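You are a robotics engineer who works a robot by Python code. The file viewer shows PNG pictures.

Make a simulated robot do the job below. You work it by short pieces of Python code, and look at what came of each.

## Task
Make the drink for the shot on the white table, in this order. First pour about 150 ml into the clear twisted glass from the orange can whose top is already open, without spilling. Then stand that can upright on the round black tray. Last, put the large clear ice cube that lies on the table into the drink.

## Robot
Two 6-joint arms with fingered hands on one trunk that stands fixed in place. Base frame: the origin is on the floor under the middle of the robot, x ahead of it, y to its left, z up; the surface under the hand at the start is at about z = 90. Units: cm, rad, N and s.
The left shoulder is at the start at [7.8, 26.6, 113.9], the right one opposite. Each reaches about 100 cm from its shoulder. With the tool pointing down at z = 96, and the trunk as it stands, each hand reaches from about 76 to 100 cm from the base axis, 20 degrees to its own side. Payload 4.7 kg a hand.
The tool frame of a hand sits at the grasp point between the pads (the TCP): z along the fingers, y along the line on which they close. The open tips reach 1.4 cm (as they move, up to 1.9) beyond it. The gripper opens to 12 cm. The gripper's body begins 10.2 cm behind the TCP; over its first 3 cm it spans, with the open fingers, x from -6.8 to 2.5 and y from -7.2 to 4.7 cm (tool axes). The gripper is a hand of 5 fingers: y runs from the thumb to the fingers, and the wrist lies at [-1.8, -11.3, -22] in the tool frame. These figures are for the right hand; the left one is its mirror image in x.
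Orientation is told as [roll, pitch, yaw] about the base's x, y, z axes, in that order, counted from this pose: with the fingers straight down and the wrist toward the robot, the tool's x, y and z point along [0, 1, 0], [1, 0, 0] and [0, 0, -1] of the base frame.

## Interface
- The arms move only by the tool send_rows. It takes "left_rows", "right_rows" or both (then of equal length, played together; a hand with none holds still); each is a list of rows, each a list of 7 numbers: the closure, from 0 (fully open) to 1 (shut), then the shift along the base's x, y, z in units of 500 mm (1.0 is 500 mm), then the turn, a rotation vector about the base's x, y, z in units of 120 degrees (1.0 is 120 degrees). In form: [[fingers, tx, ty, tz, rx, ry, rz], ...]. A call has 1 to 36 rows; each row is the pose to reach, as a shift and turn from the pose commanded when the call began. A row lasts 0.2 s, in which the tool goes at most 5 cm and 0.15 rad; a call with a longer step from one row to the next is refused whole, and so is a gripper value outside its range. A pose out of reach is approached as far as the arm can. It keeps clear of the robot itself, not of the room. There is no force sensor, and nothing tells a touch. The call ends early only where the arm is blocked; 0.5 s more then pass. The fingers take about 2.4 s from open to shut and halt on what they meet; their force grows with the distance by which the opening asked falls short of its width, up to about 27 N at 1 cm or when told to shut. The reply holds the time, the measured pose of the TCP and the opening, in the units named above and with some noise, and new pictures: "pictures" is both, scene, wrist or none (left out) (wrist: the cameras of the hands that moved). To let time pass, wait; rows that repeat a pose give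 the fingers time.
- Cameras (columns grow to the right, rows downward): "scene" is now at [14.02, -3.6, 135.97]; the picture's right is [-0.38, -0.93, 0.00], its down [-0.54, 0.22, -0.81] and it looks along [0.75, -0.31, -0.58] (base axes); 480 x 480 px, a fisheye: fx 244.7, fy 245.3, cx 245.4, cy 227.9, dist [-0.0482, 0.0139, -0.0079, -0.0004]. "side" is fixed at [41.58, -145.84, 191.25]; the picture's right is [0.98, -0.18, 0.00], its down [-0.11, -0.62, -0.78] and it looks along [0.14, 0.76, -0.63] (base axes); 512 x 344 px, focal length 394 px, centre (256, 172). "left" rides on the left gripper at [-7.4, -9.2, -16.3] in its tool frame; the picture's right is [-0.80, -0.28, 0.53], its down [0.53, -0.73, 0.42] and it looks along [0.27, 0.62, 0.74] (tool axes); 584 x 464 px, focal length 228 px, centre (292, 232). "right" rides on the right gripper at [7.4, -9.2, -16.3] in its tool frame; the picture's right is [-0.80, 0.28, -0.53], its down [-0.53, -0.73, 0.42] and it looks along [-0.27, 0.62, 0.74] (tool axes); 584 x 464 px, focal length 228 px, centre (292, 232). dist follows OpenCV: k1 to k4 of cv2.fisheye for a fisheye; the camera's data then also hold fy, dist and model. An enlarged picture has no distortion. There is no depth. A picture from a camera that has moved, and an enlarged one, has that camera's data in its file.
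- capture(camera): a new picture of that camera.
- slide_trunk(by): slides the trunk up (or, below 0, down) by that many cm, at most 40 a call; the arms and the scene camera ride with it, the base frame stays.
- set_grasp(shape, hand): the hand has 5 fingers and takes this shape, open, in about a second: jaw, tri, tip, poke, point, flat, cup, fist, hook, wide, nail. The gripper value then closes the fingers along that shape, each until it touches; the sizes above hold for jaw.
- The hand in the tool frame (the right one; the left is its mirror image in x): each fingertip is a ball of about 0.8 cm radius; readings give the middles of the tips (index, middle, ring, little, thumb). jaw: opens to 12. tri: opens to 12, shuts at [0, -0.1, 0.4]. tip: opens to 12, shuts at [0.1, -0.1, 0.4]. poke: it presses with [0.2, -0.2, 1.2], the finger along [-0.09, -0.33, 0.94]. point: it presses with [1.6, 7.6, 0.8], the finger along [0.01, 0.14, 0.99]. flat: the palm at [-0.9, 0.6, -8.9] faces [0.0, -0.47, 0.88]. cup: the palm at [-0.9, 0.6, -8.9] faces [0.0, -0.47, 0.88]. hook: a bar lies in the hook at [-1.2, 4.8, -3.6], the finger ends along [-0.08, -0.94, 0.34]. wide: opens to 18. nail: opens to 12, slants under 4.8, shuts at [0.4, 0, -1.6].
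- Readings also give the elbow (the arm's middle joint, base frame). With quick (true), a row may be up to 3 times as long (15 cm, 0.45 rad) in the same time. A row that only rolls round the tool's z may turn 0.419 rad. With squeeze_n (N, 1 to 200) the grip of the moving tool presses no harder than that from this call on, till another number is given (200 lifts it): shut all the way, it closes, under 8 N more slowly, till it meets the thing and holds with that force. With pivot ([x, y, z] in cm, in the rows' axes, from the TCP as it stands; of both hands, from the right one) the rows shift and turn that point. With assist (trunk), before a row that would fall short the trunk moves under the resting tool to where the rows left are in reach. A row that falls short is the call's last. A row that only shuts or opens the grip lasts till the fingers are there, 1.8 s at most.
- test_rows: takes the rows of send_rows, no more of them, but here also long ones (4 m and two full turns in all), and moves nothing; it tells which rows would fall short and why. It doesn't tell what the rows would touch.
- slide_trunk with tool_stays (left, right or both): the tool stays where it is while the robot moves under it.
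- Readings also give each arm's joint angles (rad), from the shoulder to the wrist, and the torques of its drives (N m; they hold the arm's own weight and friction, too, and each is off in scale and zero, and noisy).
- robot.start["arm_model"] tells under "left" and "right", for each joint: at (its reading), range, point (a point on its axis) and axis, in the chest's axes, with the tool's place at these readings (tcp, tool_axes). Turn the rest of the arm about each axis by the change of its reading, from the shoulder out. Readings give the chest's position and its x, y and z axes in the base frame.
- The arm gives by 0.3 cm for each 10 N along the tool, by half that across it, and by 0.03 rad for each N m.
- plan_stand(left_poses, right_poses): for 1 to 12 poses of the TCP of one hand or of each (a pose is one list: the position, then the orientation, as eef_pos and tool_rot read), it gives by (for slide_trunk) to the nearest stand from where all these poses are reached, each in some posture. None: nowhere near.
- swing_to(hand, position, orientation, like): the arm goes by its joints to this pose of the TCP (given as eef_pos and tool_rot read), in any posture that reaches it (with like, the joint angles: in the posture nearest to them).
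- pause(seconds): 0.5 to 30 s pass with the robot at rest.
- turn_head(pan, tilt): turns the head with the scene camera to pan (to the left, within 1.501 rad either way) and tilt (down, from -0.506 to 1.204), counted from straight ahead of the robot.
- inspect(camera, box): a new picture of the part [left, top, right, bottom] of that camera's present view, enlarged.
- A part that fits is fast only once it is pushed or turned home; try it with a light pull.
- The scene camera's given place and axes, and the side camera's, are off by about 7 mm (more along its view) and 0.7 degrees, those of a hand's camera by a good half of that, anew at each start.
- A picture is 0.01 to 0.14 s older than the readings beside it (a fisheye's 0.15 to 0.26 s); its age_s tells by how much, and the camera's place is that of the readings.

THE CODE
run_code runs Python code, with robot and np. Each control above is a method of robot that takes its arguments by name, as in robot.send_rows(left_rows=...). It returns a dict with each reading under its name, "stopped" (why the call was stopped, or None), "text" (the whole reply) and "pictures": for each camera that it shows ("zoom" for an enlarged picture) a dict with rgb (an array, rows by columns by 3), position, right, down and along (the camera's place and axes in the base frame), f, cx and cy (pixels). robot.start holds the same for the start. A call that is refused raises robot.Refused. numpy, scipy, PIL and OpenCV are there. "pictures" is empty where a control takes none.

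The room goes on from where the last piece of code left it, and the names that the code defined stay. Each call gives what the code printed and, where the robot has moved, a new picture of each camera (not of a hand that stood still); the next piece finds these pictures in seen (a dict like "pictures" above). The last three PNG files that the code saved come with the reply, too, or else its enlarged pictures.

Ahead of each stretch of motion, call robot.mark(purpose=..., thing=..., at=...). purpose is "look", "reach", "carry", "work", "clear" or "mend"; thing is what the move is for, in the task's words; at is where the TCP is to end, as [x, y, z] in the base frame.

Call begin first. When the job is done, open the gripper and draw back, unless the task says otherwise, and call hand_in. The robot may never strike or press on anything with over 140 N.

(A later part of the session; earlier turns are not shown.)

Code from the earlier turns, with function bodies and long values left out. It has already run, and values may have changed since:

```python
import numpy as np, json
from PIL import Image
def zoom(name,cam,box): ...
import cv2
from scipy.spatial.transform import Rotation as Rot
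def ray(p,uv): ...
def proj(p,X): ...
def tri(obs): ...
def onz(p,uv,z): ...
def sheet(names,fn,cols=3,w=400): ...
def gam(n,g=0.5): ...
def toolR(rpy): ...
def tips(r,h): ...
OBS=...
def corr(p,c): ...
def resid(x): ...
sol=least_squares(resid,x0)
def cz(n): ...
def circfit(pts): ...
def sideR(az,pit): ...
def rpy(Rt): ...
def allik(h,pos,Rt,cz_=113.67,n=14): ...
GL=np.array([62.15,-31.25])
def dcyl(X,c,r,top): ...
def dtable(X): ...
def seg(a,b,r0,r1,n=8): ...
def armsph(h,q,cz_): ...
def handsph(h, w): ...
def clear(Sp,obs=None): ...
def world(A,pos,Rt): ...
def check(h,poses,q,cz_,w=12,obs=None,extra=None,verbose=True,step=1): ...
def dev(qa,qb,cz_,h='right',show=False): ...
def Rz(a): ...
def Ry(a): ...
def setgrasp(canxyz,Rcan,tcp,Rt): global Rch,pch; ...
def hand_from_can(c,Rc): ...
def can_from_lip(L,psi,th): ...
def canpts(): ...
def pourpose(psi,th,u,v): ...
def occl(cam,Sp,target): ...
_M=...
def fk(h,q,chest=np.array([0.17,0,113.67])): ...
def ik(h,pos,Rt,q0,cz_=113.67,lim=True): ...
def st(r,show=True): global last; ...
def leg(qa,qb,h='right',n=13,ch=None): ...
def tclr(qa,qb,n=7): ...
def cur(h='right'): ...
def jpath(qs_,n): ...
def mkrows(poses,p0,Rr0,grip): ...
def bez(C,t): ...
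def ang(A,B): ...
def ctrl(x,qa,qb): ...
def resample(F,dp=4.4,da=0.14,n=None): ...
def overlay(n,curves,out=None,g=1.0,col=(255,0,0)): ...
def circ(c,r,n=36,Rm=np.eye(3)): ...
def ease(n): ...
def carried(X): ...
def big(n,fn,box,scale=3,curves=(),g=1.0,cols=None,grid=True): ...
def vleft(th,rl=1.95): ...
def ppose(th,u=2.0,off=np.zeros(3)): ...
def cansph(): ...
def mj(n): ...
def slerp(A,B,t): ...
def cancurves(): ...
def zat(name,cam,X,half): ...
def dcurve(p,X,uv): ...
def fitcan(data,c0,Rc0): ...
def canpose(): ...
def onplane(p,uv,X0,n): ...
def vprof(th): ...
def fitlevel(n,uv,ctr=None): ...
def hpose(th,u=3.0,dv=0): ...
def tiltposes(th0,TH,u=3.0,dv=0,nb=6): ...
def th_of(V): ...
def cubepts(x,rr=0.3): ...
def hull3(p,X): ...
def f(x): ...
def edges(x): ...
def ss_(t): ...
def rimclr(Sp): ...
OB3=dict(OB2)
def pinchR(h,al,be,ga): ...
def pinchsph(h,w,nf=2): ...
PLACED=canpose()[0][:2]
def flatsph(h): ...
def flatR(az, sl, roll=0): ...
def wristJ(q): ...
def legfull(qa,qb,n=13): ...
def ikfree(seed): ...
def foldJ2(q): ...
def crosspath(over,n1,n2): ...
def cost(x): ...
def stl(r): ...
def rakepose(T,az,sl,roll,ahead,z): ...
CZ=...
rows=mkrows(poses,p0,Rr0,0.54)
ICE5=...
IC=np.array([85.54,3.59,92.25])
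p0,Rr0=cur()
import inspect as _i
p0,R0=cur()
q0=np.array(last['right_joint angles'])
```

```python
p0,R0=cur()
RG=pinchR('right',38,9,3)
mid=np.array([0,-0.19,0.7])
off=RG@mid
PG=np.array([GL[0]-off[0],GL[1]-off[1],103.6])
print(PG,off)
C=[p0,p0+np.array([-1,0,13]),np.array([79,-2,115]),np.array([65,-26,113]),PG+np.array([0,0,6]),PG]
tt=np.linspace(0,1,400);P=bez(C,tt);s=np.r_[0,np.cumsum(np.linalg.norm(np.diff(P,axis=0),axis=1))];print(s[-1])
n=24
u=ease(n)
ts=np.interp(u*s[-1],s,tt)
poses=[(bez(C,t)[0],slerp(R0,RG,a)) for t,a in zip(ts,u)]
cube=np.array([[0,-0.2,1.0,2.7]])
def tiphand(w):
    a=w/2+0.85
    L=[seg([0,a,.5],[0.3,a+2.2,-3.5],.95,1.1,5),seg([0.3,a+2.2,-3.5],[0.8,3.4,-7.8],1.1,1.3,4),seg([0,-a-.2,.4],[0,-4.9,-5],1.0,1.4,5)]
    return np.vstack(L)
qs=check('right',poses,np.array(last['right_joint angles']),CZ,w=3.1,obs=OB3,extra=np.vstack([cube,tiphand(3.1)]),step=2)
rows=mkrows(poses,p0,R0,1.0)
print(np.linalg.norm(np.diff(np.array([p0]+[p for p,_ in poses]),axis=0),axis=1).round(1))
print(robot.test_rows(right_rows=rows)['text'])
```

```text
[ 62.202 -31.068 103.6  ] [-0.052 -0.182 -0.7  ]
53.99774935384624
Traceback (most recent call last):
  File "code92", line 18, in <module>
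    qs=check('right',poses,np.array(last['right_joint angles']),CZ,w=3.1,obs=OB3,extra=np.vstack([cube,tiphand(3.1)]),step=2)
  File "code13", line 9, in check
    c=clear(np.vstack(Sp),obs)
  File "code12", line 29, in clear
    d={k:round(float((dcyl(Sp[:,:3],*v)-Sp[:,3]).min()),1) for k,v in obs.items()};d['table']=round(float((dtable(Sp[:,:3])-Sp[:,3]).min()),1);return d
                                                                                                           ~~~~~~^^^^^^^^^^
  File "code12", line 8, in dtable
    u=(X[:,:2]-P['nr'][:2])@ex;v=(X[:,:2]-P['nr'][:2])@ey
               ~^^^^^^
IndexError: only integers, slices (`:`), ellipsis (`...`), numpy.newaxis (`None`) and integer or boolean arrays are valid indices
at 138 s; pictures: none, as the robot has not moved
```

```python
import linecache
nm=['open','B2','B1','closed','glass','ice','nl','nr','fl','fr']
try:
    assert len(sol.x)==24+30
    P=dict(zip(nm,sol.x[24:].reshape(-1,3)))
except Exception as e:
    print('refit',e)
    P={k:tri(OBS[k])[0] for k in nm}
print(P)
qs=check('right',poses,np.array(last['right_joint angles']),CZ,w=3.1,obs=OB3,extra=np.vstack([cube,tiphand(3.1)]),step=2)
rows=mkrows(poses,p0,R0,1.0)
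print(np.linalg.norm(np.diff(np.array([p0]+[p for p,_ in poses]),axis=0),axis=1).round(1))
print(robot.test_rows(right_rows=rows)['text'])
```

```text
{'open': array([102.068, -19.878, 103.29 ]), 'B2': array([ 67.511, -42.316, 103.283]), 'B1': array([ 81.032, -11.349, 103.29 ]), 'closed': array([ 97.092, -38.819, 103.289]), 'glass': array([ 62.058, -31.208,  99.131]), 'ice': array([96.062, -0.371, 91.687]), 'nl': array([102.866,  38.207,  89.967]), 'nr': array([ 18.071, -46.825,  89.96 ]), 'fl': array([151.74 , -10.617,  89.959]), 'fr': array([ 66.917, -95.649,  89.972])}
0 [85.2  3.6 95.4] [ 1.26 -0.04  0.    0.2   0.75 -0.91 -1.48] 0.0 {'B1': 5.8, 'B2': 28.3, 'closed': 32.4, 'glass': 21.0, 'tray': 36.8, 'bowl': 20.1, 'placed': 39.7, 'table': 1.7}
2 [85.   3.5 97.4] [ 1.15 -0.05  0.    0.49  0.63 -1.05 -1.31] 0.0 {'B1': 6.3, 'B2': 26.9, 'closed': 33.4, 'glass': 19.0, 'tray': 32.9, 'bowl': 20.5, 'placed': 36.8, 'table': 3.8}
4 [ 84.3   2.9 101. ] [ 1.09 -0.05  0.    0.74  0.55 -1.2  -1.16] 0.0 {'B1': 6.1, 'B2': 26.2, 'closed': 35.1, 'glass': 18.4, 'tray': 30.5, 'bowl': 22.0, 'placed': 35.1, 'table': 7.4}
6 [ 82.5   0.9 105.3] [ 1.02 -0.03  0.    1.    0.5  -1.36 -1.  ] 0.0 {'B1': 6.1, 'B2': 24.8, 'closed': 35.9, 'glass': 17.3, 'tray': 27.9, 'bowl': 25.2, 'placed': 33.1, 'table': 11.6}
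8 [ 79.6  -3.  108.7] [ 0.94  0.01  0.    1.27  0.49 -1.53 -0.86] 0.0 {'B1': 4.3, 'B2': 23.1, 'closed': 34.4, 'glass': 15.4, 'tray': 24.5, 'bowl': 29.7, 'placed': 30.2, 'table': 15.0}
10 [ 76.2  -8.2 110.7] [ 0.86  0.07  0.    1.5   0.51 -1.66 -0.74] 0.0 {'B1': 4.3, 'B2': 21.5, 'closed': 32.0, 'glass': 14.1, 'tray': 20.7, 'bowl': 34.9, 'placed': 26.6, 'table': 15.7}
12 [ 72.6 -13.8 111.5] [ 0.78  0.16  0.    1.7   0.56 -1.75 -0.61] 0.0 {'B1': 6.7, 'B2': 19.3, 'closed': 29.5, 'glass': 13.5, 'tray': 16.8, 'bowl': 40.2, 'placed': 22.6, 'table': 13.4}
14 [ 69.1 -19.4 111.3] [ 0.69  0.27  0.    1.85  0.64 -1.78 -0.49] 0.0 {'B1': 10.6, 'B2': 18.3, 'closed': 27.6, 'glass': 11.6, 'tray': 13.6, 'bowl': 45.2, 'placed': 18.8, 'table': 11.7}
16 [ 66.1 -24.4 110.3] [ 0.61  0.39  0.    1.95  0.72 -1.76 -0.38] 0.0 {'B1': 14.8, 'B2': 13.5, 'closed': 26.9, 'glass': 7.9, 'tray': 11.8, 'bowl': 49.6, 'placed': 16.5, 'table': 10.5}
18 [ 63.7 -28.5 108.5] [ 0.51  0.49  0.    2.01  0.77 -1.7  -0.31] 0.0 {'B1': 17.8, 'B2': 9.5, 'closed': 26.9, 'glass': 5.7, 'tray': 10.7, 'bowl': 53.1, 'placed': 16.2, 'table': 9.6}
20 [ 62.4 -30.7 105.9] [ 0.44  0.52  0.    2.02  0.77 -1.63 -0.28] 0.0 {'B1': 19.1, 'B2': 7.2, 'closed': 26.7, 'glass': 3.0, 'tray': 10.6, 'bowl': 54.7, 'placed': 15.6, 'table': 8.5}
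22 [ 62.2 -31.1 103.9] [ 0.4   0.51  0.    2.01  0.73 -1.6  -0.29] 0.0 {'B1': 19.0, 'B2': 5.9, 'closed': 26.3, 'glass': 1.0, 'tray': 10.9, 'bowl': 54.7, 'placed': 16.0, 'table': 7.5}
23 [ 62.2 -31.1 103.6] [ 0.4   0.51  0.    2.    0.73 -1.6  -0.29] 0.0 {'B1': 19.0, 'B2': 5.8, 'closed': 26.2, 'glass': 0.8, 'tray': 11.0, 'bowl': 54.7, 'placed': 16.0, 'table': 7.4}
min {'B1': 3.9, 'B2': 5.8, 'closed': 26.2, 'glass': 0.8, 'tray': 10.6, 'bowl': 20.1, 'placed': 15.6, 'table': 1.7} max dq [0.064 0.06  0.    0.164 0.07  0.085 0.091]
[0.3 0.8 1.3 1.7 2.1 2.4 2.7 2.9 3.1 3.2 3.3 3.4 3.4 3.3 3.2 3.1 2.9 2.7 2.4 2.  1.7 1.3 0.8 0.3]
every row is in reach
right fingertips at the last pose, as now bent (base frame): [[64.6, -31.1, 103.1], [62.1, -32.1, 110.6], [61.8, -34.0, 111.4], [61.5, -35.4, 112.0], [59.8, -30.9, 103.2]]
at 138 s; pictures: scene, side
```

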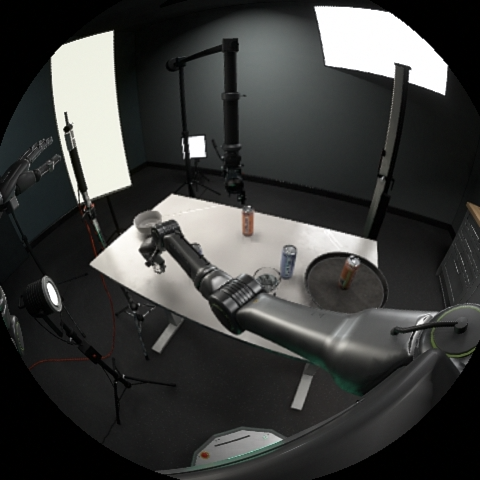

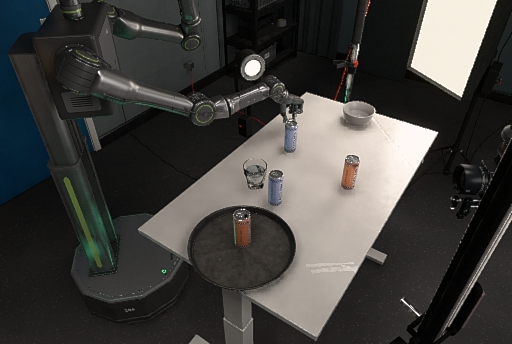

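```python
import types
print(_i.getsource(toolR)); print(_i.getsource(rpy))
G=globals()
dep={}
for k,v in list(G.items()):
    if isinstance(v,types.FunctionType) and v.__code__.co_filename.startswith('code'):
        def allnames(co):
            import dis
            s_={i.argval for i in dis.get_instructions(co) if i.opname=='LOAD_GLOBAL'}
            for c_ in co.co_consts:
                if isinstance(c_,types.CodeType): s_|=allnames(c_)
            return s_
        dep[k]=[a for a in allnames(v.__code__) if a in G and not isinstance(G[a],(types.FunctionType,types.ModuleType,type))]
print({k:v for k,v in dep.items() if v})
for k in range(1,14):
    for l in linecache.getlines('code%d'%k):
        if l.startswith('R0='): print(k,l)
```

```text
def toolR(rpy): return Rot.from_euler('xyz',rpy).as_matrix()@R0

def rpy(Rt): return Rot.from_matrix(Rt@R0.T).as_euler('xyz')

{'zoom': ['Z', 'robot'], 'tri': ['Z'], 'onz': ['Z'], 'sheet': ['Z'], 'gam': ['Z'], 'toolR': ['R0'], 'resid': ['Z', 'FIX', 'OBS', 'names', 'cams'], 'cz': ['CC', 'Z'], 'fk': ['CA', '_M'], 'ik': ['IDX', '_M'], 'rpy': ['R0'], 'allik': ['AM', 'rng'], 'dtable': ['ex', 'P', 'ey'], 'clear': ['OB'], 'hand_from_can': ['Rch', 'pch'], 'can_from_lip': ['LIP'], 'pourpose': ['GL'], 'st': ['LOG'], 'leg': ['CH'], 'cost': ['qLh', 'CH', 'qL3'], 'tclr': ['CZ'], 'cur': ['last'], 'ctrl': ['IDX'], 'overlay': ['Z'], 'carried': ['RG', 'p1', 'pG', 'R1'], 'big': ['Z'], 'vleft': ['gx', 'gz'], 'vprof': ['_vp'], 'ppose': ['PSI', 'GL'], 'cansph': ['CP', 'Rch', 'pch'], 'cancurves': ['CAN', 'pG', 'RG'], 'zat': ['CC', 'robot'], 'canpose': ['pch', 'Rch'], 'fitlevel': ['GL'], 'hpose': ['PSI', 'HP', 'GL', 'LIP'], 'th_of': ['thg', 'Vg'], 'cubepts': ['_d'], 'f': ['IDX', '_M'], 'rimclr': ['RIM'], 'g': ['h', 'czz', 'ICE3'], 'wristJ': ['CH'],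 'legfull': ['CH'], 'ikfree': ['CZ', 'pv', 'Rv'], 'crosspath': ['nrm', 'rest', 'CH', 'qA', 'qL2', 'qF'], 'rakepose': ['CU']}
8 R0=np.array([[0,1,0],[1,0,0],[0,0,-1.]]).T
at 138 s; pictures: none, as the robot has not moved
```

```python
R0=np.array([[0,1,0],[1,0,0],[0,0,-1.]]).T
pa,Ra=cur()
print(np.degrees(np.linalg.norm(Rot.from_matrix(Ra@pinchR('right',40.3,9,3).T).as_rotvec())), tips(last,'right'))
RGl=pinchR('right',38,9,3)
PGl=np.array([*(GL-(RGl@np.array([0,-0.19,0.7]))[:2]),103.6])
Cb=[pa,pa+np.array([-1,0,13]),np.array([79,-2,115]),np.array([65,-26,113]),PGl+np.array([0,0,6]),PGl]
tt_=np.linspace(0,1,400);PP=bez(Cb,tt_);sl_=np.r_[0,np.cumsum(np.linalg.norm(np.diff(PP,axis=0),axis=1))]
uu=ease(22)
poses=[(bez(Cb,t)[0],slerp(Ra,RGl,a)) for t,a in zip(np.interp(uu*sl_[-1],sl_,tt_),uu)]
qs=check('right',poses,np.array(last['right_joint angles']),CZ,w=3.1,obs=OB3,extra=np.vstack([cube,tiphand(3.1)]),step=2)
rows=mkrows(poses,pa,Ra,1.0)
print(np.array(rows)[[0,5,10,-1]])
print(robot.test_rows(right_rows=rows)['text'])
```

```text
0.29876417524660137 [[ 86.961   5.014  94.675]
 [ 84.635   3.26  102.135]
 [ 85.646   1.673 103.266]
 [ 86.29    0.595 104.064]
 [ 83.391   1.816  94.599]]
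0 [85.2  3.6 95.4] [ 1.03 -0.12  0.    0.69  0.19 -0.95 -0.43] 0.0 {'B1': 6.9, 'B2': 27.7, 'closed': 36.0, 'glass': 18.1, 'tray': 30.6, 'bowl': 18.9, 'placed': 36.8, 'table': 1.7}
2 [84.9  3.5 97.8] [ 1.02 -0.12  0.    0.78  0.18 -1.04 -0.42] 0.0 {'B1': 7.9, 'B2': 27.6, 'closed': 36.5, 'glass': 18.4, 'tray': 30.2, 'bowl': 19.8, 'placed': 36.5, 'table': 4.1}
4 [ 84.    2.6 102. ] [ 1.   -0.11  0.    0.95  0.17 -1.19 -0.4 ] 0.0 {'B1': 7.7, 'B2': 27.1, 'closed': 36.4, 'glass': 18.3, 'tray': 29.4, 'bowl': 22.3, 'placed': 35.9, 'table': 8.3}
6 [ 81.7  -0.2 106.5] [ 0.95 -0.09  0.    1.19  0.18 -1.38 -0.39] 0.0 {'B1': 5.9, 'B2': 26.0, 'closed': 34.7, 'glass': 17.0, 'tray': 27.3, 'bowl': 26.7, 'placed': 34.1, 'table': 12.8}
8 [ 78.2  -5.  109.7] [ 0.88 -0.03  0.    1.44  0.22 -1.57 -0.38] 0.0 {'B1': 4.0, 'B2': 24.1, 'closed': 32.0, 'glass': 15.2, 'tray': 23.8, 'bowl': 32.1, 'placed': 30.9, 'table': 16.0}
10 [ 74.3 -11.  111.2] [ 0.81  0.06  0.    1.66  0.31 -1.71 -0.36] 0.0 {'B1': 5.3, 'B2': 22.1, 'closed': 29.3, 'glass': 14.0, 'tray': 19.4, 'bowl': 37.8, 'placed': 26.5, 'table': 13.9}
12 [ 70.5 -17.1 111.5] [ 0.72  0.18  0.    1.83  0.44 -1.79 -0.32] 0.0 {'B1': 9.1, 'B2': 19.5, 'closed': 27.4, 'glass': 13.5, 'tray': 15.1, 'bowl': 43.4, 'placed': 21.6, 'table': 11.8}
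14 [ 67.  -22.9 110.7] [ 0.63  0.33  0.    1.95  0.59 -1.79 -0.27] 0.0 {'B1': 13.6, 'B2': 15.0, 'closed': 26.7, 'glass': 8.9, 'tray': 12.1, 'bowl': 48.5, 'placed': 17.7, 'table': 10.4}
16 [ 64.2 -27.7 109. ] [ 0.53  0.46  0.    2.01  0.7  -1.73 -0.23] 0.0 {'B1': 17.1, 'B2': 10.3, 'closed': 26.9, 'glass': 6.1, 'tray': 11.0, 'bowl': 52.5, 'placed': 16.7, 'table': 9.6}
18 [ 62.5 -30.5 106.2] [ 0.44  0.52  0.    2.02  0.75 -1.65 -0.25] 0.0 {'B1': 19.0, 'B2': 7.4, 'closed': 26.7, 'glass': 3.4, 'tray': 10.6, 'bowl': 54.7, 'placed': 15.8, 'table': 8.6}
20 [ 62.2 -31.1 103.9] [ 0.4   0.51  0.    2.01  0.73 -1.6  -0.28] 0.0 {'B1': 19.0, 'B2': 5.9, 'closed': 26.3, 'glass': 1.1, 'tray': 10.9, 'bowl': 54.8, 'placed': 16.0, 'table': 7.5}
21 [ 62.2 -31.1 103.6] [ 0.4   0.51  0.    2.    0.73 -1.6  -0.29] 0.0 {'B1': 19.0, 'B2': 5.8, 'closed': 26.2, 'glass': 0.8, 'tray': 11.0, 'bowl': 54.7, 'placed': 16.0, 'table': 7.4}
min {'B1': 4.0, 'B2': 5.8, 'closed': 26.2, 'glass': 0.8, 'tray': 10.6, 'bowl': 18.9, 'placed': 15.8, 'table': 1.7} max dq [0.05  0.072 0.    0.127 0.073 0.1   0.027]
[[ 1.    -0.001 -0.     0.006  0.     0.    -0.   ]
 [ 1.    -0.044 -0.041  0.184  0.     0.    -0.004]
 [ 1.    -0.218 -0.291  0.322  0.001  0.    -0.01 ]
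 [ 1.    -0.461 -0.693  0.17   0.002  0.001 -0.021]]
every row is in reach
right fingertips at the last pose, as now bent (base frame): [[64.2, -29.7, 103.3], [61.8, -31.4, 110.7], [62.8, -33.0, 111.8], [63.4, -34.2, 112.6], [60.5, -32.7, 103.1]]
at 138 s; pictures: scene, side
```

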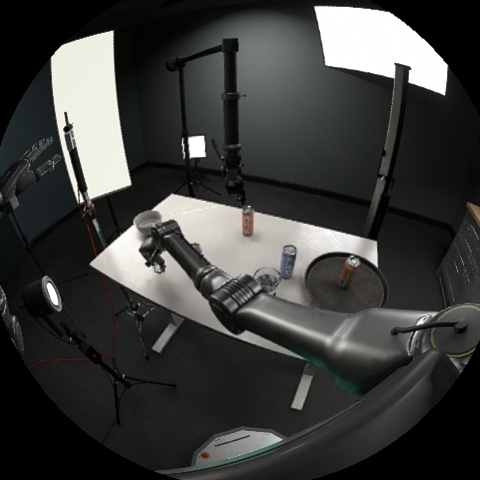

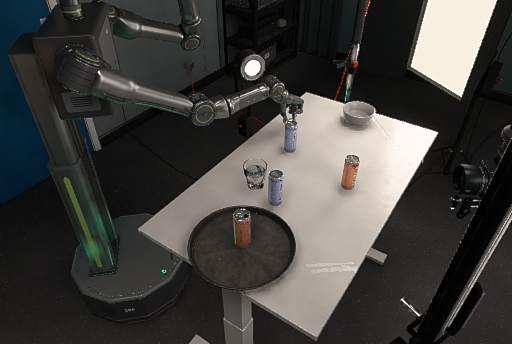

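```python
robot.mark(purpose='carry',thing='large clear ice cube',at=[float(PGl[0]),float(PGl[1]),99.7])
st(robot.send_rows(right_rows=rows,squeeze_n=9))
pa,Ra=cur()
print(tips(last,'right'))
zat('scene_d1','scene',np.r_[GL,100],40)
zat('side_d1','side',np.r_[GL,100],29)
zat('right_d1','right',np.r_[GL,99],110)
rim=circ(np.r_[GL,99.13],4.63)
nms=[overlay(k,[rim,tips(last,'right')[[0,4]]]) for k in ['scene_d1','side_d1','right_d1']]
sheet(nms,'a.png',3)
```

```text
{'stopped': None, 'time_s': 143.7, 'right_eef_pos': [62.56, -31.11, 103.62], 'right_tool_rot': [-0.156, -0.054, 0.671], 'right_width': 3.08, 'right_fingertips': [[0.02, 2.21, 0.54], [-1.0, -0.32, -6.99], [-3.02, -0.54, -7.82], [-4.37, -0.72, -8.42], [-0.08, -2.59, 0.29]], 'right_joint angles': [0.394, 0.511, 0.0, 2.018, 0.733, -1.595, -0.279], 'right_joint torques': [17.99, 12.32, 0.11, 5.88, 0.12, 1.84, 0.01], 'right_elbow': [26.81, -46.07, 105.2], "right joints allow a turn about the tool's z of": [1.92, -1.047], 'chest position': [0.5, -0.06, 137.87]}
[[ 64.351 -29.77  103.204]
 [ 61.95  -31.469 110.653]
 [ 62.891 -33.105 111.773]
 [ 63.487 -34.215 112.565]
 [ 60.623 -32.806 103.207]]
scene_d1 (480, 480, 3) 1355.7 109.2 -39.6
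side_d1 (344, 512, 3) 2339.7 261.9 219.4
right_d1 (464, 584, 3) 479.8 366.8 99.2
at 144 s; pictures: scene, right, side, a.png
```

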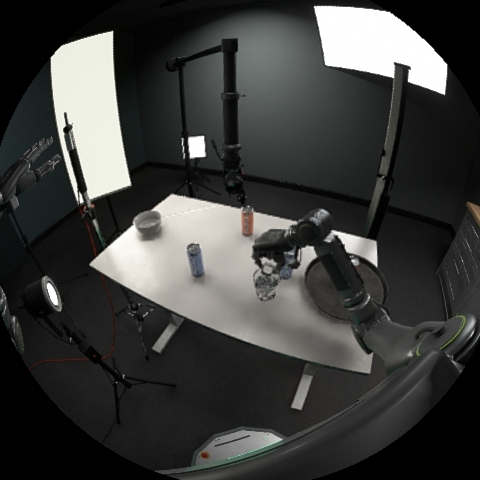

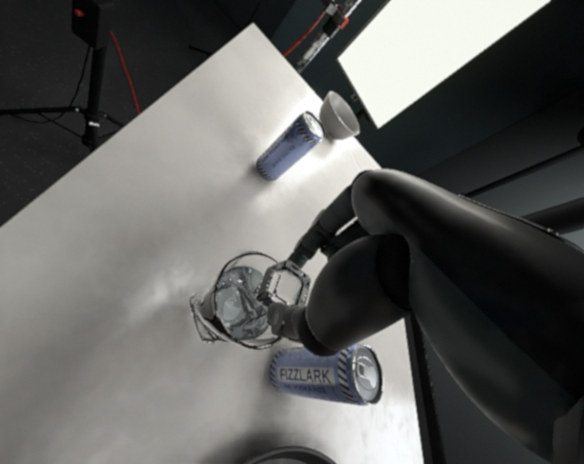

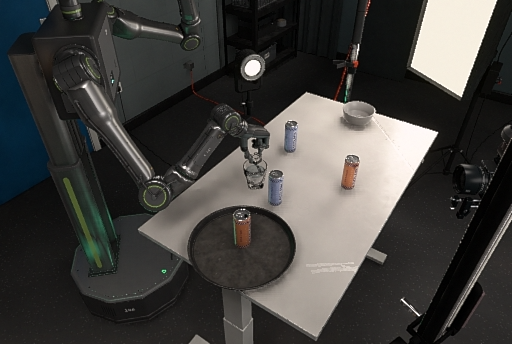

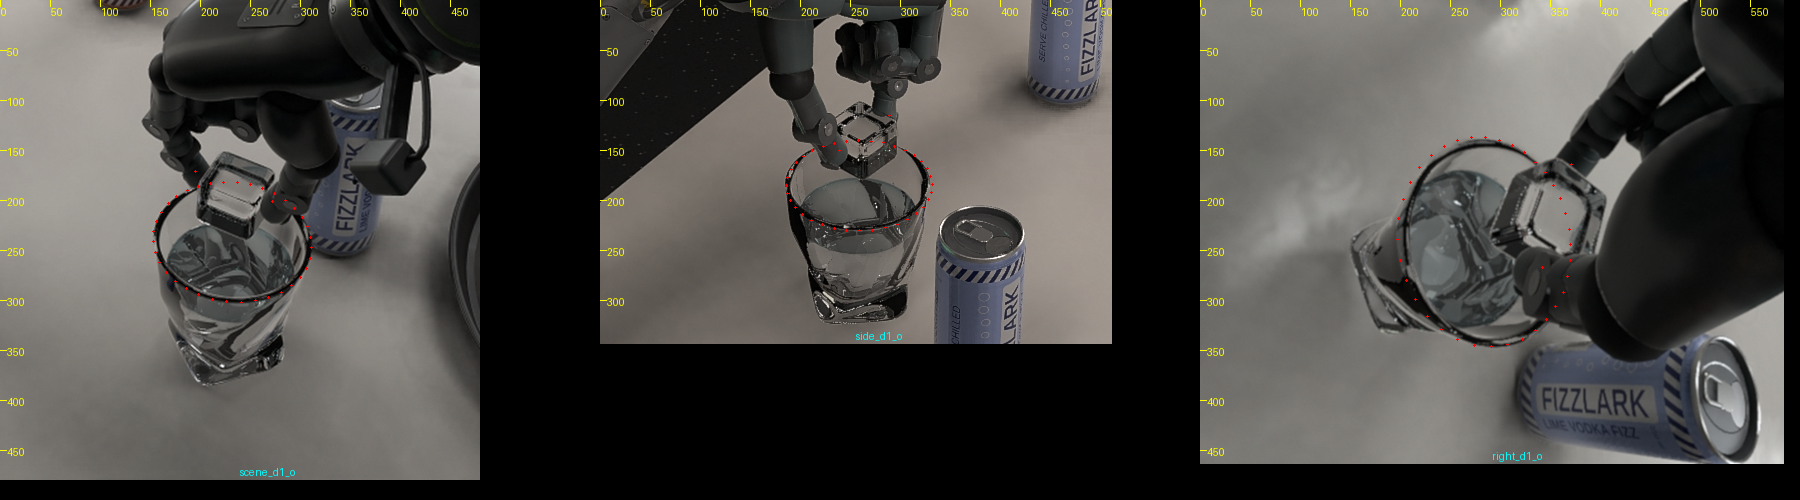

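```python
pa,Ra=cur()
tp_=tips(last,'right')[[0,4]].mean(0)
dlt=np.array([62.2-tp_[0],-31.3-tp_[1],99.3-tp_[2]]);print(dlt)
uu=ease(7)
poses=[(pa+dlt*np.array([min(1,2*a),min(1,2*a),a]),Ra) for a in uu]
rows=mkrows(poses,pa,Ra,1.0)
rows+= [list(rows[-1])]
rows+= [[0.65]+list(rows[-1][1:])]
st(robot.send_rows(right_rows=rows))
print(tips(last,'right'))
zat('scene_d2','scene',np.r_[GL,98],30)
zat('side_d2','side',np.r_[GL,98],29)
zat('right_d2','right',np.r_[GL,97],110)
sheet(['scene_d2','side_d2','right_d2'],'a.png',3)
```

```text
[-0.287 -0.012 -3.905]
{'stopped': None, 'time_s': 146.9, 'right_eef_pos': [62.22, -31.02, 99.67], 'right_tool_rot': [-0.155, -0.055, 0.669], 'right_width': 4.31, 'right_fingertips': [[-0.03, 2.9, 0.52], [-0.96, -0.41, -5.87], [-2.97, -0.67, -6.95], [-4.41, -0.86, -7.63], [0.0, -3.0, 0.24]], 'right_joint angles': [0.335, 0.468, 0.0, 1.981, 0.689, -1.529, -0.347], 'right_joint torques': [16.58, 12.08, 0.19, 6.4, 0.25, 1.8, 0.04], 'right_elbow': [24.53, -45.01, 103.36], "right joints allow a turn about the tool's z of": [2.094, -1.222], 'chest position': [0.48, -0.06, 137.87]}
[[ 64.582 -29.293  99.321]
 [ 61.669 -31.51  105.586]
 [ 62.534 -33.145 106.947]
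 [ 63.164 -34.327 107.83 ]
 [ 59.903 -32.899  99.268]]
scene_d2 (480, 480, 3) 1790.6 79.3 -152.2
side_d2 (344, 512, 3) 2339.7 261.9 195.7
right_d2 (464, 584, 3) 479.8 335.2 113.9
at 147 s; pictures: scene, right, side, a.png
```

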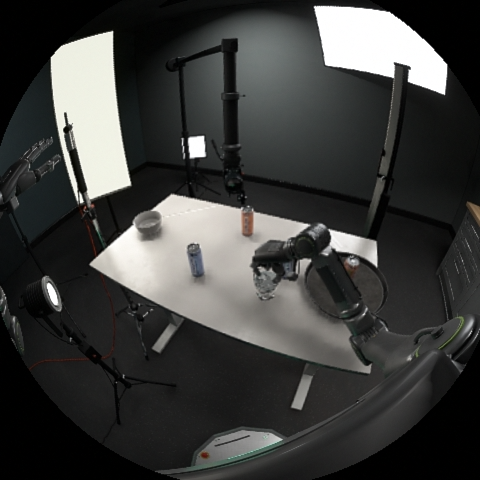

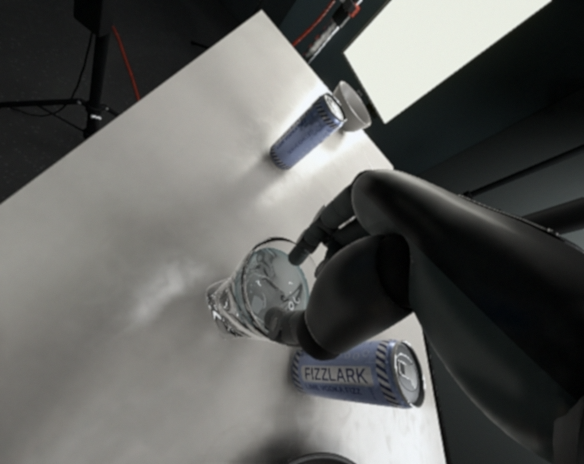

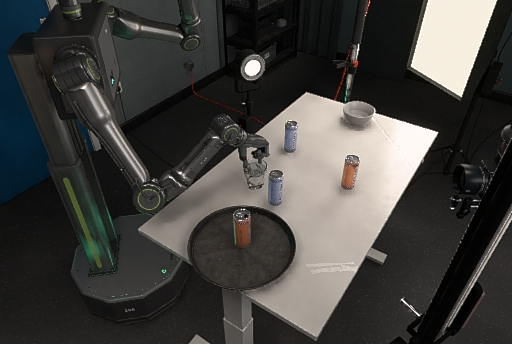

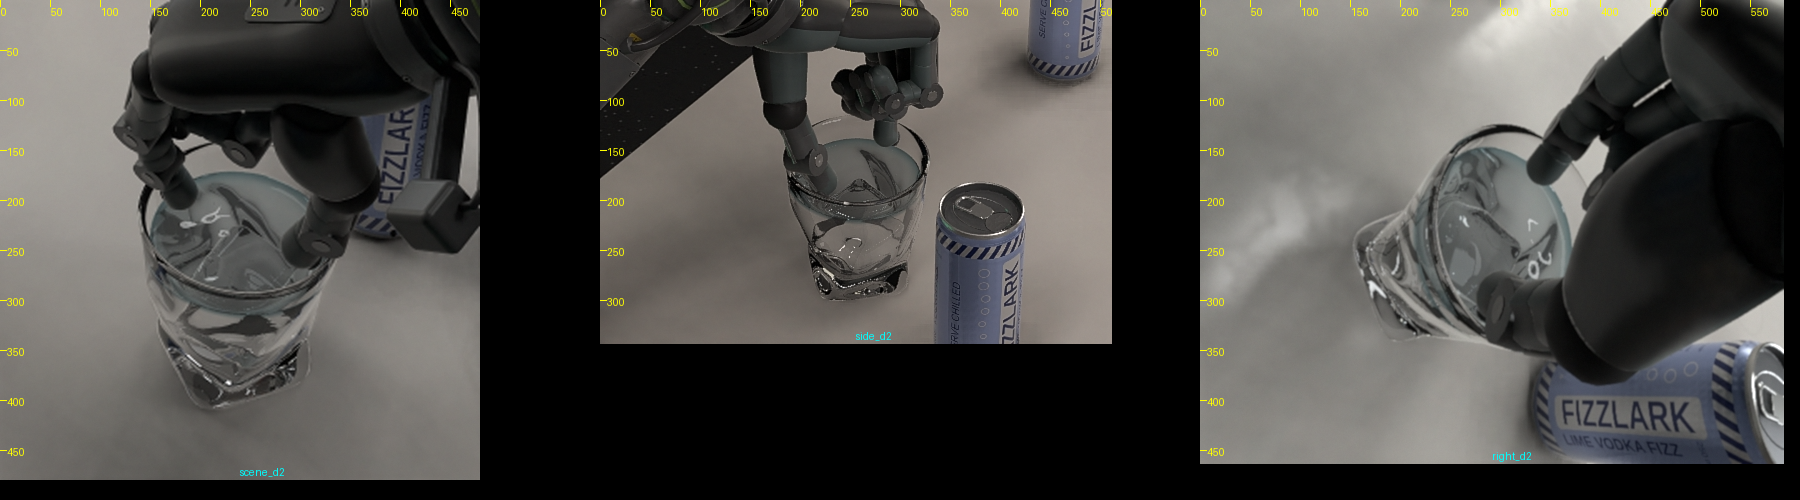

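```python
pa,Ra=cur()
pe=np.array([61.5,-28.5,121.]);Re=pinchR('right',38,9,3)@Rot.from_euler('x',22,degrees=True).as_matrix()
print(Re[:,2])
Cb=[pa,pa+np.array([0,0,9]),pa+np.array([0,0.5,15]),pe]
uu=ease(13)
PP=bez(Cb,tt_);sl_=np.r_[0,np.cumsum(np.linalg.norm(np.diff(PP,axis=0),axis=1))]
poses=[];gr=[]
for t in np.interp(uu*sl_[-1],sl_,tt_):
    pz=bez(Cb,t)[0];a=np.clip((pz[2]-103)/(121-103),0,1)
    poses.append((pz,slerp(Ra,Re,a)));gr.append(0.65*(1-np.clip((pz[2]-104)/(120-104),0,1)))
print(np.round(gr,2))
qs=check('right',poses,np.array(last['right_joint angles']),CZ,w=4.3,obs=OB3,step=1)
rows=mkrows(poses,pa,Ra,gr)
print(robot.test_rows(right_rows=rows)['text'])
```

```text
[-0.165 -0.317 -0.934]
[0.65 0.65 0.65 0.63 0.54 0.44 0.34 0.24 0.15 0.07 0.01 0.   0.  ]
0 [ 62.2 -31.  100. ] [ 0.35  0.47  0.    1.96  0.69 -1.53 -0.35] 0.0 {'B1': 18.3, 'B2': 5.6, 'closed': 25.5, 'glass': -1.1, 'tray': 11.3, 'bowl': 53.8, 'placed': 16.6, 'table': 5.8}
1 [ 62.2 -31.  101. ] [ 0.36  0.48  0.    1.98  0.7  -1.55 -0.33] 0.0 {'B1': 18.4, 'B2': 5.6, 'closed': 25.6, 'glass': -0.1, 'tray': 11.3, 'bowl': 53.9, 'placed': 16.5, 'table': 6.2}
2 [ 62.2 -31.  102.6] [ 0.38  0.49  0.    1.99  0.72 -1.57 -0.31] 0.0 {'B1': 18.5, 'B2': 5.8, 'closed': 25.8, 'glass': 1.4, 'tray': 11.1, 'bowl': 54.2, 'placed': 16.3, 'table': 6.9}
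3 [ 62.2 -31.  104.5] [ 0.43  0.5   0.    2.01  0.72 -1.65 -0.27] 0.0 {'B1': 18.6, 'B2': 6.5, 'closed': 26.1, 'glass': 3.4, 'tray': 10.7, 'bowl': 54.4, 'placed': 15.9, 'table': 7.9}
4 [ 62.2 -30.9 106.8] [ 0.49  0.5   0.    2.01  0.72 -1.76 -0.24] 0.0 {'B1': 18.9, 'B2': 7.7, 'closed': 26.5, 'glass': 5.5, 'tray': 10.6, 'bowl': 54.6, 'placed': 15.9, 'table': 9.3}
5 [ 62.2 -30.7 109.2] [ 0.56  0.5   0.    2.01  0.72 -1.86 -0.21] 0.0 {'B1': 19.5, 'B2': 8.9, 'closed': 27.2, 'glass': 7.8, 'tray': 11.1, 'bowl': 55.0, 'placed': 15.7, 'table': 10.9}
6 [ 62.1 -30.5 111.7] [ 0.63  0.5   0.    2.    0.72 -1.97 -0.18] 0.0 {'B1': 20.2, 'B2': 10.5, 'closed': 28.0, 'glass': 10.1, 'tray': 12.1, 'bowl': 55.4, 'placed': 14.8, 'table': 12.7}
7 [ 62.  -30.1 114.1] [ 0.7   0.49  0.    1.99  0.72 -2.01 -0.16] 2.37 {'B1': 21.1, 'B2': 12.4, 'closed': 29.0, 'glass': 12.4, 'tray': 13.5, 'bowl': 55.9, 'placed': 14.5, 'table': 14.5}
8 [ 61.9 -29.7 116.3] [ 0.76  0.48  0.    1.97  0.72 -2.01 -0.14] 5.71 {'B1': 22.1, 'B2': 14.2, 'closed': 30.1, 'glass': 14.4, 'tray': 15.2, 'bowl': 56.4, 'placed': 14.8, 'table': 16.4}
9 [ 61.8 -29.3 118.2] [ 0.82  0.47  0.    1.96  0.72 -2.01 -0.12] 8.6 {'B1': 23.0, 'B2': 15.9, 'closed': 31.2, 'glass': 16.2, 'tray': 16.9, 'bowl': 56.8, 'placed': 15.5, 'table': 18.2}
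10 [ 61.6 -28.9 119.7] [ 0.87  0.46  0.    1.94  0.73 -2.01 -0.1 ] 10.85 {'B1': 23.7, 'B2': 17.3, 'closed': 32.1, 'glass': 16.4, 'tray': 18.5, 'bowl': 57.2, 'placed': 16.4, 'table': 19.7}
11 [ 61.5 -28.6 120.7] [ 0.9   0.45  0.    1.94  0.73 -2.01 -0.09] 12.31 {'B1': 24.2, 'B2': 18.2, 'closed': 32.7, 'glass': 16.6, 'tray': 19.5, 'bowl': 57.5, 'placed': 17.1, 'table': 20.8}
12 [ 61.5 -28.5 121. ] [ 0.91  0.45  0.    1.93  0.73 -2.01 -0.08] 12.83 {'B1': 24.4, 'B2': 18.6, 'closed': 32.9, 'glass': 16.7, 'tray': 19.9, 'bowl': 57.6, 'placed': 17.4, 'table': 21.2}
min {'B1': 18.3, 'B2': 5.6, 'closed': 25.5, 'glass': -1.1, 'tray': 10.6, 'bowl': 53.8, 'placed': 14.5, 'table': 5.8} max dq [0.071 0.017 0.    0.018 0.017 0.108 0.034]
right hand would fall short: row 8, 9, 10, 11, 12, 13 (row 8: joint 5 at its end (1 is at the shoulder); short by 1.4 cm and 0.035 rad; no clear posture reaches the last pose from here; it does with the tool turned by [0.506, -0.087, -0.052] rad about the base axes; with assist the robot looks for a place from which the rows are in reach)
right fingertips at the last pose, as now bent (base frame): [[63.6, -27.1, 119.7], [62.7, -27.7, 126.8], [63.8, -29.0, 128.2], [64.7, -30.0, 129.1], [59.0, -30.3, 121.7]]
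at 147 s; pictures: scene, side
```

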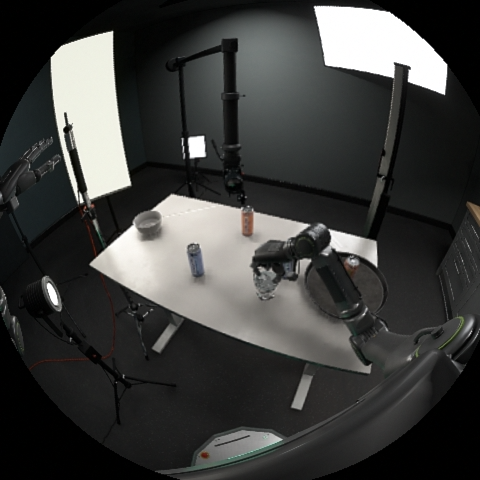

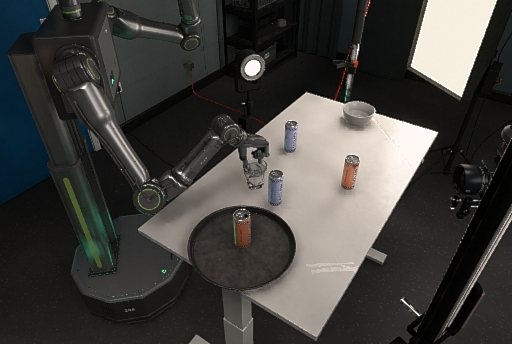

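```python
pe=np.array([62.5,-29.5,122.]);Re=pinchR('right',38,9,3)@Rot.from_euler('x',-22,degrees=True).as_matrix()
print(Re[:,2])
Cb=[pa,pa+np.array([0,0,9]),pa+np.array([0,0.5,15]),pe]
uu=ease(14)
PP=bez(Cb,tt_);sl_=np.r_[0,np.cumsum(np.linalg.norm(np.diff(PP,axis=0),axis=1))]
poses=[];gr=[]
for t in np.interp(uu*sl_[-1],sl_,tt_):
    pz=bez(Cb,t)[0];a=np.clip((pz[2]-103)/(122-103),0,1)
    poses.append((pz,slerp(Ra,Re,a)));gr.append(0.65*(1-np.clip((pz[2]-104)/(121-104),0,1)))
print(np.round(gr,2))
qs=check('right',poses,np.array(last['right_joint angles']),CZ,w=4.3,obs=OB3,step=1)
rows=mkrows(poses,pa,Ra,gr)
print(robot.test_rows(right_rows=rows)['text'])
```

```text
[ 0.42   0.148 -0.895]
[0.65 0.65 0.65 0.65 0.57 0.48 0.39 0.3  0.21 0.13 0.06 0.01 0.   0.  ]
0 [ 62.2 -31.  100. ] [ 0.35  0.47  0.    1.96  0.69 -1.53 -0.35] 0.0 {'B1': 18.3, 'B2': 5.6, 'closed': 25.5, 'glass': -1.2, 'tray': 11.3, 'bowl': 53.8, 'placed': 16.6, 'table': 5.8}
1 [ 62.2 -31.  100.9] [ 0.36  0.48  0.    1.97  0.7  -1.55 -0.34] 0.0 {'B1': 18.4, 'B2': 5.6, 'closed': 25.6, 'glass': -0.2, 'tray': 11.3, 'bowl': 53.9, 'placed': 16.5, 'table': 6.2}
2 [ 62.2 -31.  102.3] [ 0.38  0.49  0.    1.99  0.71 -1.57 -0.31] 0.0 {'B1': 18.4, 'B2': 5.7, 'closed': 25.8, 'glass': 1.2, 'tray': 11.1, 'bowl': 54.1, 'placed': 16.4, 'table': 6.8}
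3 [ 62.2 -31.  104.1] [ 0.39  0.52  0.    2.02  0.75 -1.57 -0.28] 0.0 {'B1': 18.8, 'B2': 6.4, 'closed': 26.2, 'glass': 2.9, 'tray': 11.0, 'bowl': 54.5, 'placed': 16.0, 'table': 7.5}
4 [ 62.2 -30.9 106.2] [ 0.4   0.56  0.    2.05  0.79 -1.55 -0.24] 0.0 {'B1': 19.4, 'B2': 7.6, 'closed': 26.9, 'glass': 4.8, 'tray': 10.8, 'bowl': 55.1, 'placed': 15.7, 'table': 8.4}
5 [ 62.2 -30.8 108.5] [ 0.41  0.6   0.    2.07  0.84 -1.51 -0.2 ] 0.0 {'B1': 20.4, 'B2': 8.9, 'closed': 27.6, 'glass': 7.0, 'tray': 10.9, 'bowl': 55.8, 'placed': 15.6, 'table': 9.5}
6 [ 62.2 -30.7 110.9] [ 0.42  0.65  0.    2.1   0.89 -1.48 -0.16] 0.0 {'B1': 21.2, 'B2': 10.3, 'closed': 28.5, 'glass': 9.2, 'tray': 11.2, 'bowl': 56.6, 'placed': 15.7, 'table': 10.7}
7 [ 62.3 -30.5 113.2] [ 0.43  0.69  0.    2.13  0.93 -1.44 -0.12] 0.0 {'B1': 22.0, 'B2': 11.7, 'closed': 29.5, 'glass': 11.5, 'tray': 11.8, 'bowl': 57.3, 'placed': 16.1, 'table': 11.9}
8 [ 62.3 -30.3 115.5] [ 0.45  0.73  0.    2.15  0.97 -1.4  -0.09] 0.0 {'B1': 22.9, 'B2': 13.3, 'closed': 30.5, 'glass': 13.6, 'tray': 12.6, 'bowl': 57.8, 'placed': 16.6, 'table': 13.2}
9 [ 62.4 -30.1 117.6] [ 0.46  0.77  0.    2.16  1.   -1.36 -0.06] 0.0 {'B1': 24.0, 'B2': 14.9, 'closed': 31.5, 'glass': 15.6, 'tray': 13.4, 'bowl': 58.4, 'placed': 17.1, 'table': 14.4}
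10 [ 62.4 -29.8 119.4] [ 0.47  0.8   0.    2.17  1.02 -1.32 -0.03] 0.0 {'B1': 25.0, 'B2': 16.3, 'closed': 32.5, 'glass': 17.3, 'tray': 14.1, 'bowl': 59.0, 'placed': 17.6, 'table': 15.4}
11 [ 62.5 -29.7 120.8] [ 0.48  0.82  0.    2.18  1.04 -1.3  -0.01] 0.0 {'B1': 25.8, 'B2': 17.5, 'closed': 33.3, 'glass': 18.6, 'tray': 14.8, 'bowl': 59.4, 'placed': 17.5, 'table': 16.2}
12 [ 62.5 -29.5 121.7] [ 0.49  0.83  0.    2.19  1.05 -1.28  0.  ] 0.0 {'B1': 26.4, 'B2': 18.3, 'closed': 33.9, 'glass': 19.5, 'tray': 15.2, 'bowl': 59.8, 'placed': 17.5, 'table': 16.7}
13 [ 62.5 -29.5 122. ] [ 0.49  0.84  0.    2.19  1.05 -1.27  0.01] 0.0 {'B1': 26.6, 'B2': 18.5, 'closed': 34.1, 'glass': 19.8, 'tray': 15.3, 'bowl': 59.9, 'placed': 17.5, 'table': 16.9}
min {'B1': 18.3, 'B2': 5.6, 'closed': 25.5, 'glass': -1.2, 'tray': 10.8, 'bowl': 53.8, 'placed': 15.6, 'table': 5.8} max dq [0.019 0.045 0.    0.03  0.048 0.041 0.04 ]
every row is in reach
right fingertips at the last pose, as now bent (base frame): [[64.6, -27.7, 122.8], [60.3, -31.4, 127.2], [60.9, -33.3, 128.4], [61.3, -34.6, 129.2], [60.5, -31.3, 120.5]]
at 147 s; pictures: scene, side
```

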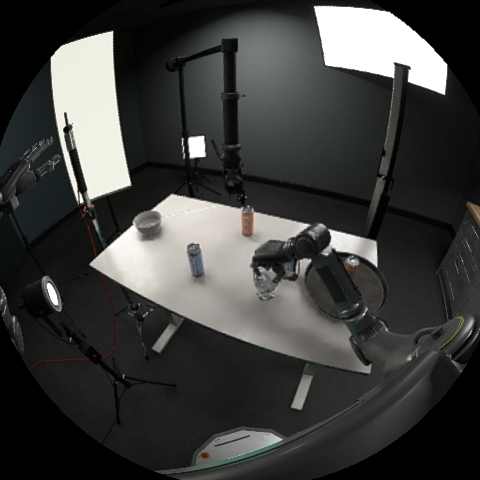

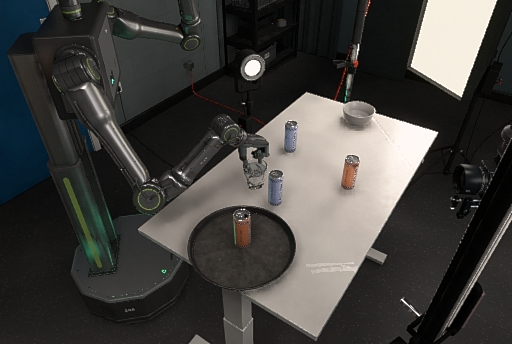

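```python
robot.mark(purpose='clear',thing='large clear ice cube',at=[float(v) for v in pe])
st(robot.send_rows(right_rows=rows))
zat('scene_e1','scene',np.r_[GL,95],24)
zat('side_e1','side',np.r_[GL,95],29)
zat('right_e1','right',np.r_[GL,96],45)
zat('scene_e2','scene',np.r_[GL,90],75)
zat('side_e2','side',np.r_[GL,92],75)
zat('side_e3','side',np.r_[PLACED[:2],95],55)
sheet(['scene_e1','side_e1','right_e1','scene_e2','side_e2','side_e3'],'a.png',3)
```

```text
{'stopped': None, 'time_s': 150.3, 'right_eef_pos': [62.32, -29.6, 121.99], 'right_tool_rot': [-0.175, -0.432, 0.741], 'right_width': 11.12, 'right_fingertips': [[0.02, 6.62, 0.44], [-0.96, -0.43, -5.65], [-2.96, -0.84, -6.65], [-4.42, -1.06, -7.23], [0.02, -6.8, 0.33]], 'right_joint angles': [0.483, 0.859, 0.0, 2.206, 1.059, -1.265, 0.021], 'right_joint torques': [16.42, 18.34, 0.15, 2.5, -0.26, 2.45, 0.01], 'right_elbow': [27.52, -57.22, 115.31], "right joints allow a turn about the tool's z of": [1.047, -1.396], 'chest position': [0.6, -0.12, 137.86]}
scene_e1 (480, 480, 3) 1790.6 80.3 -195.2
side_e1 (344, 512, 3) 2339.7 261.9 160.1
right_e1 (464, 584, 3) 1173.2 1062.8 -649.6
scene_e2 (480, 480, 3) 640.0 172.1 24.5
side_e2 (344, 512, 3) 901.7 258.3 153.7
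side_e3 (344, 512, 3) 1233.6 298.2 -18.8
at 150 s; pictures: scene, right, side, a.png
```

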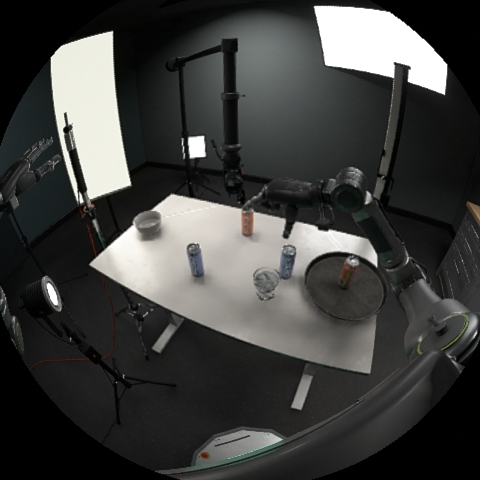

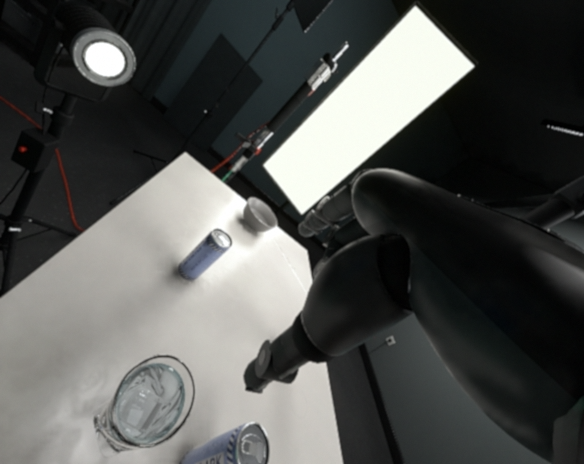

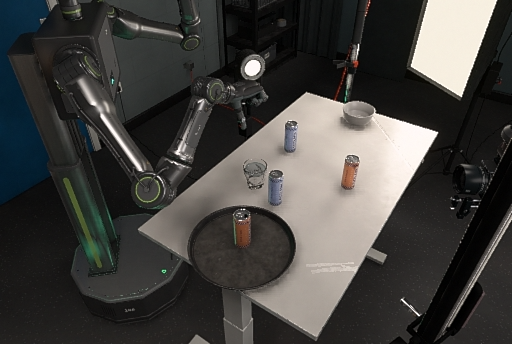

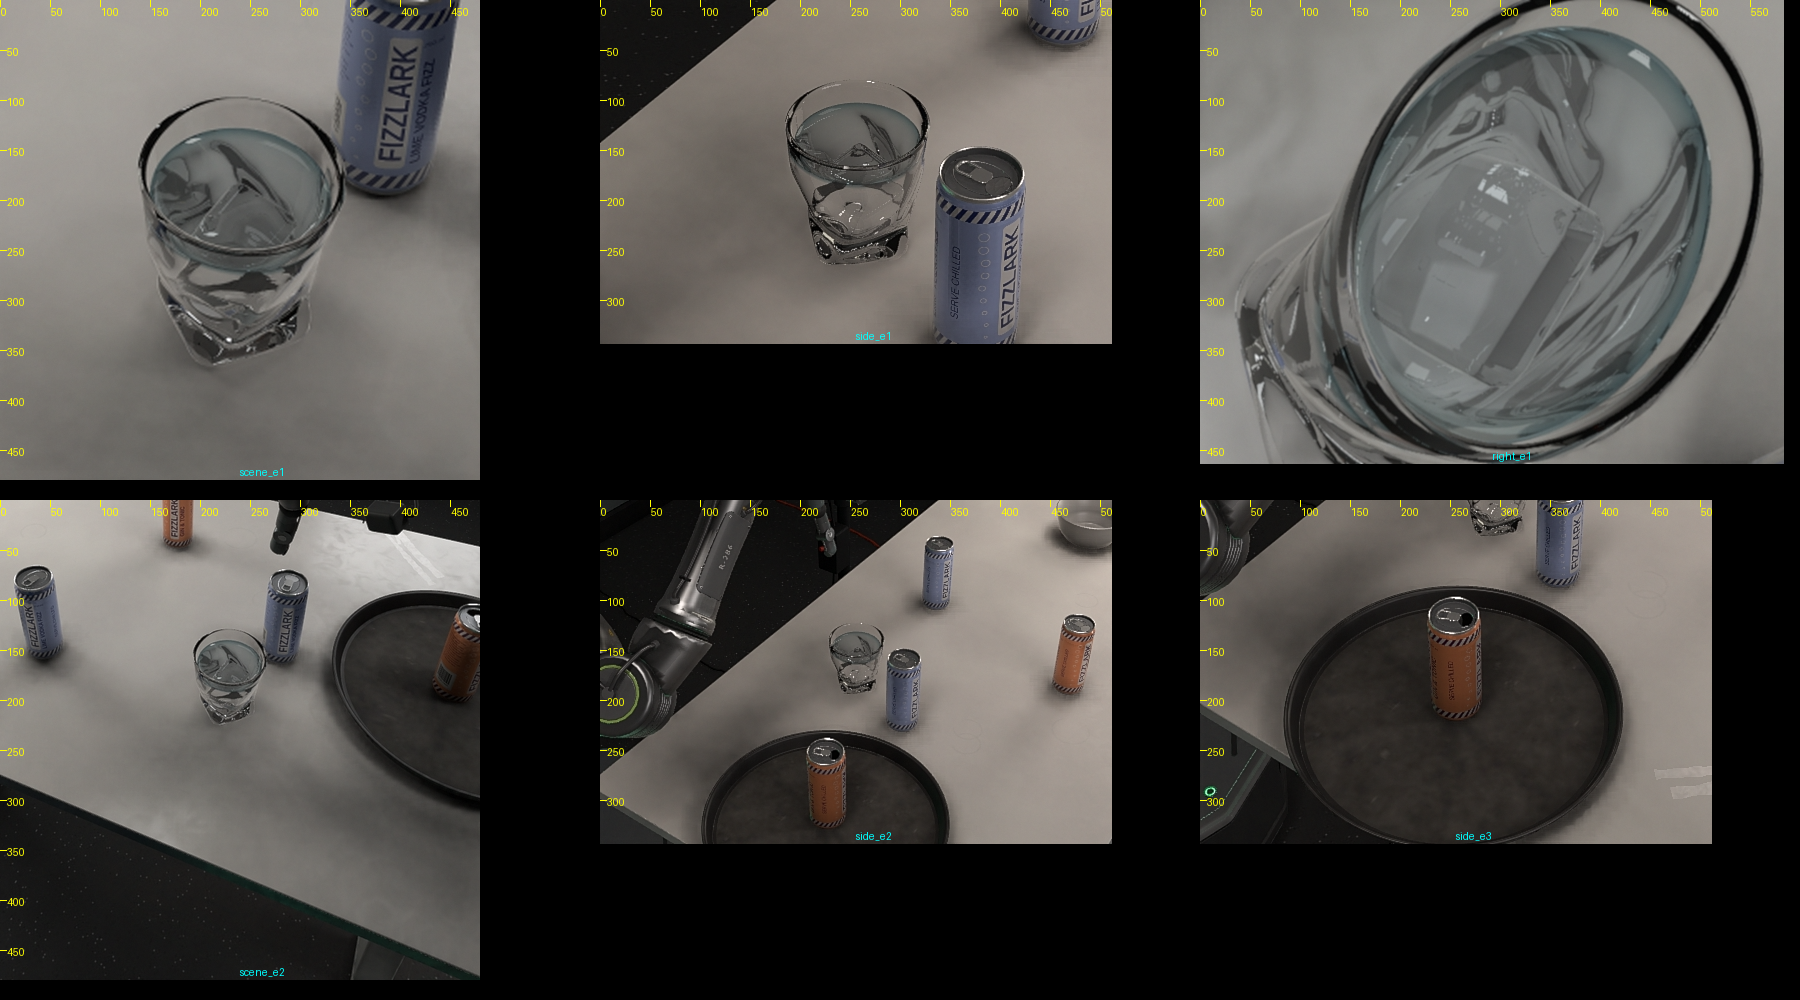

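```python
a_=robot.start['pictures']['side']['rgb'];b_=robot.capture(camera='side')['pictures']['side']['rgb']
crop=lambda x:cv2.resize(x[80:344,130:450],None,fx=2,fy=2,interpolation=cv2.INTER_CUBIC)
df=np.clip(np.abs(a_.astype(int)-b_.astype(int))*3,0,255).astype(np.uint8)
Image.fromarray(np.hstack([crop(a_),crop(b_),crop(df)])).save('b.png')
nms=[overlay(k,[circ(np.r_[GL,99.13],4.63),circ(np.r_[GL,97.3],4.0)]) for k in ['scene_e1','side_e1','right_e1']]
sheet(nms,'a.png',3)
```

```text
at 150 s; pictures: b.png, a.png
```

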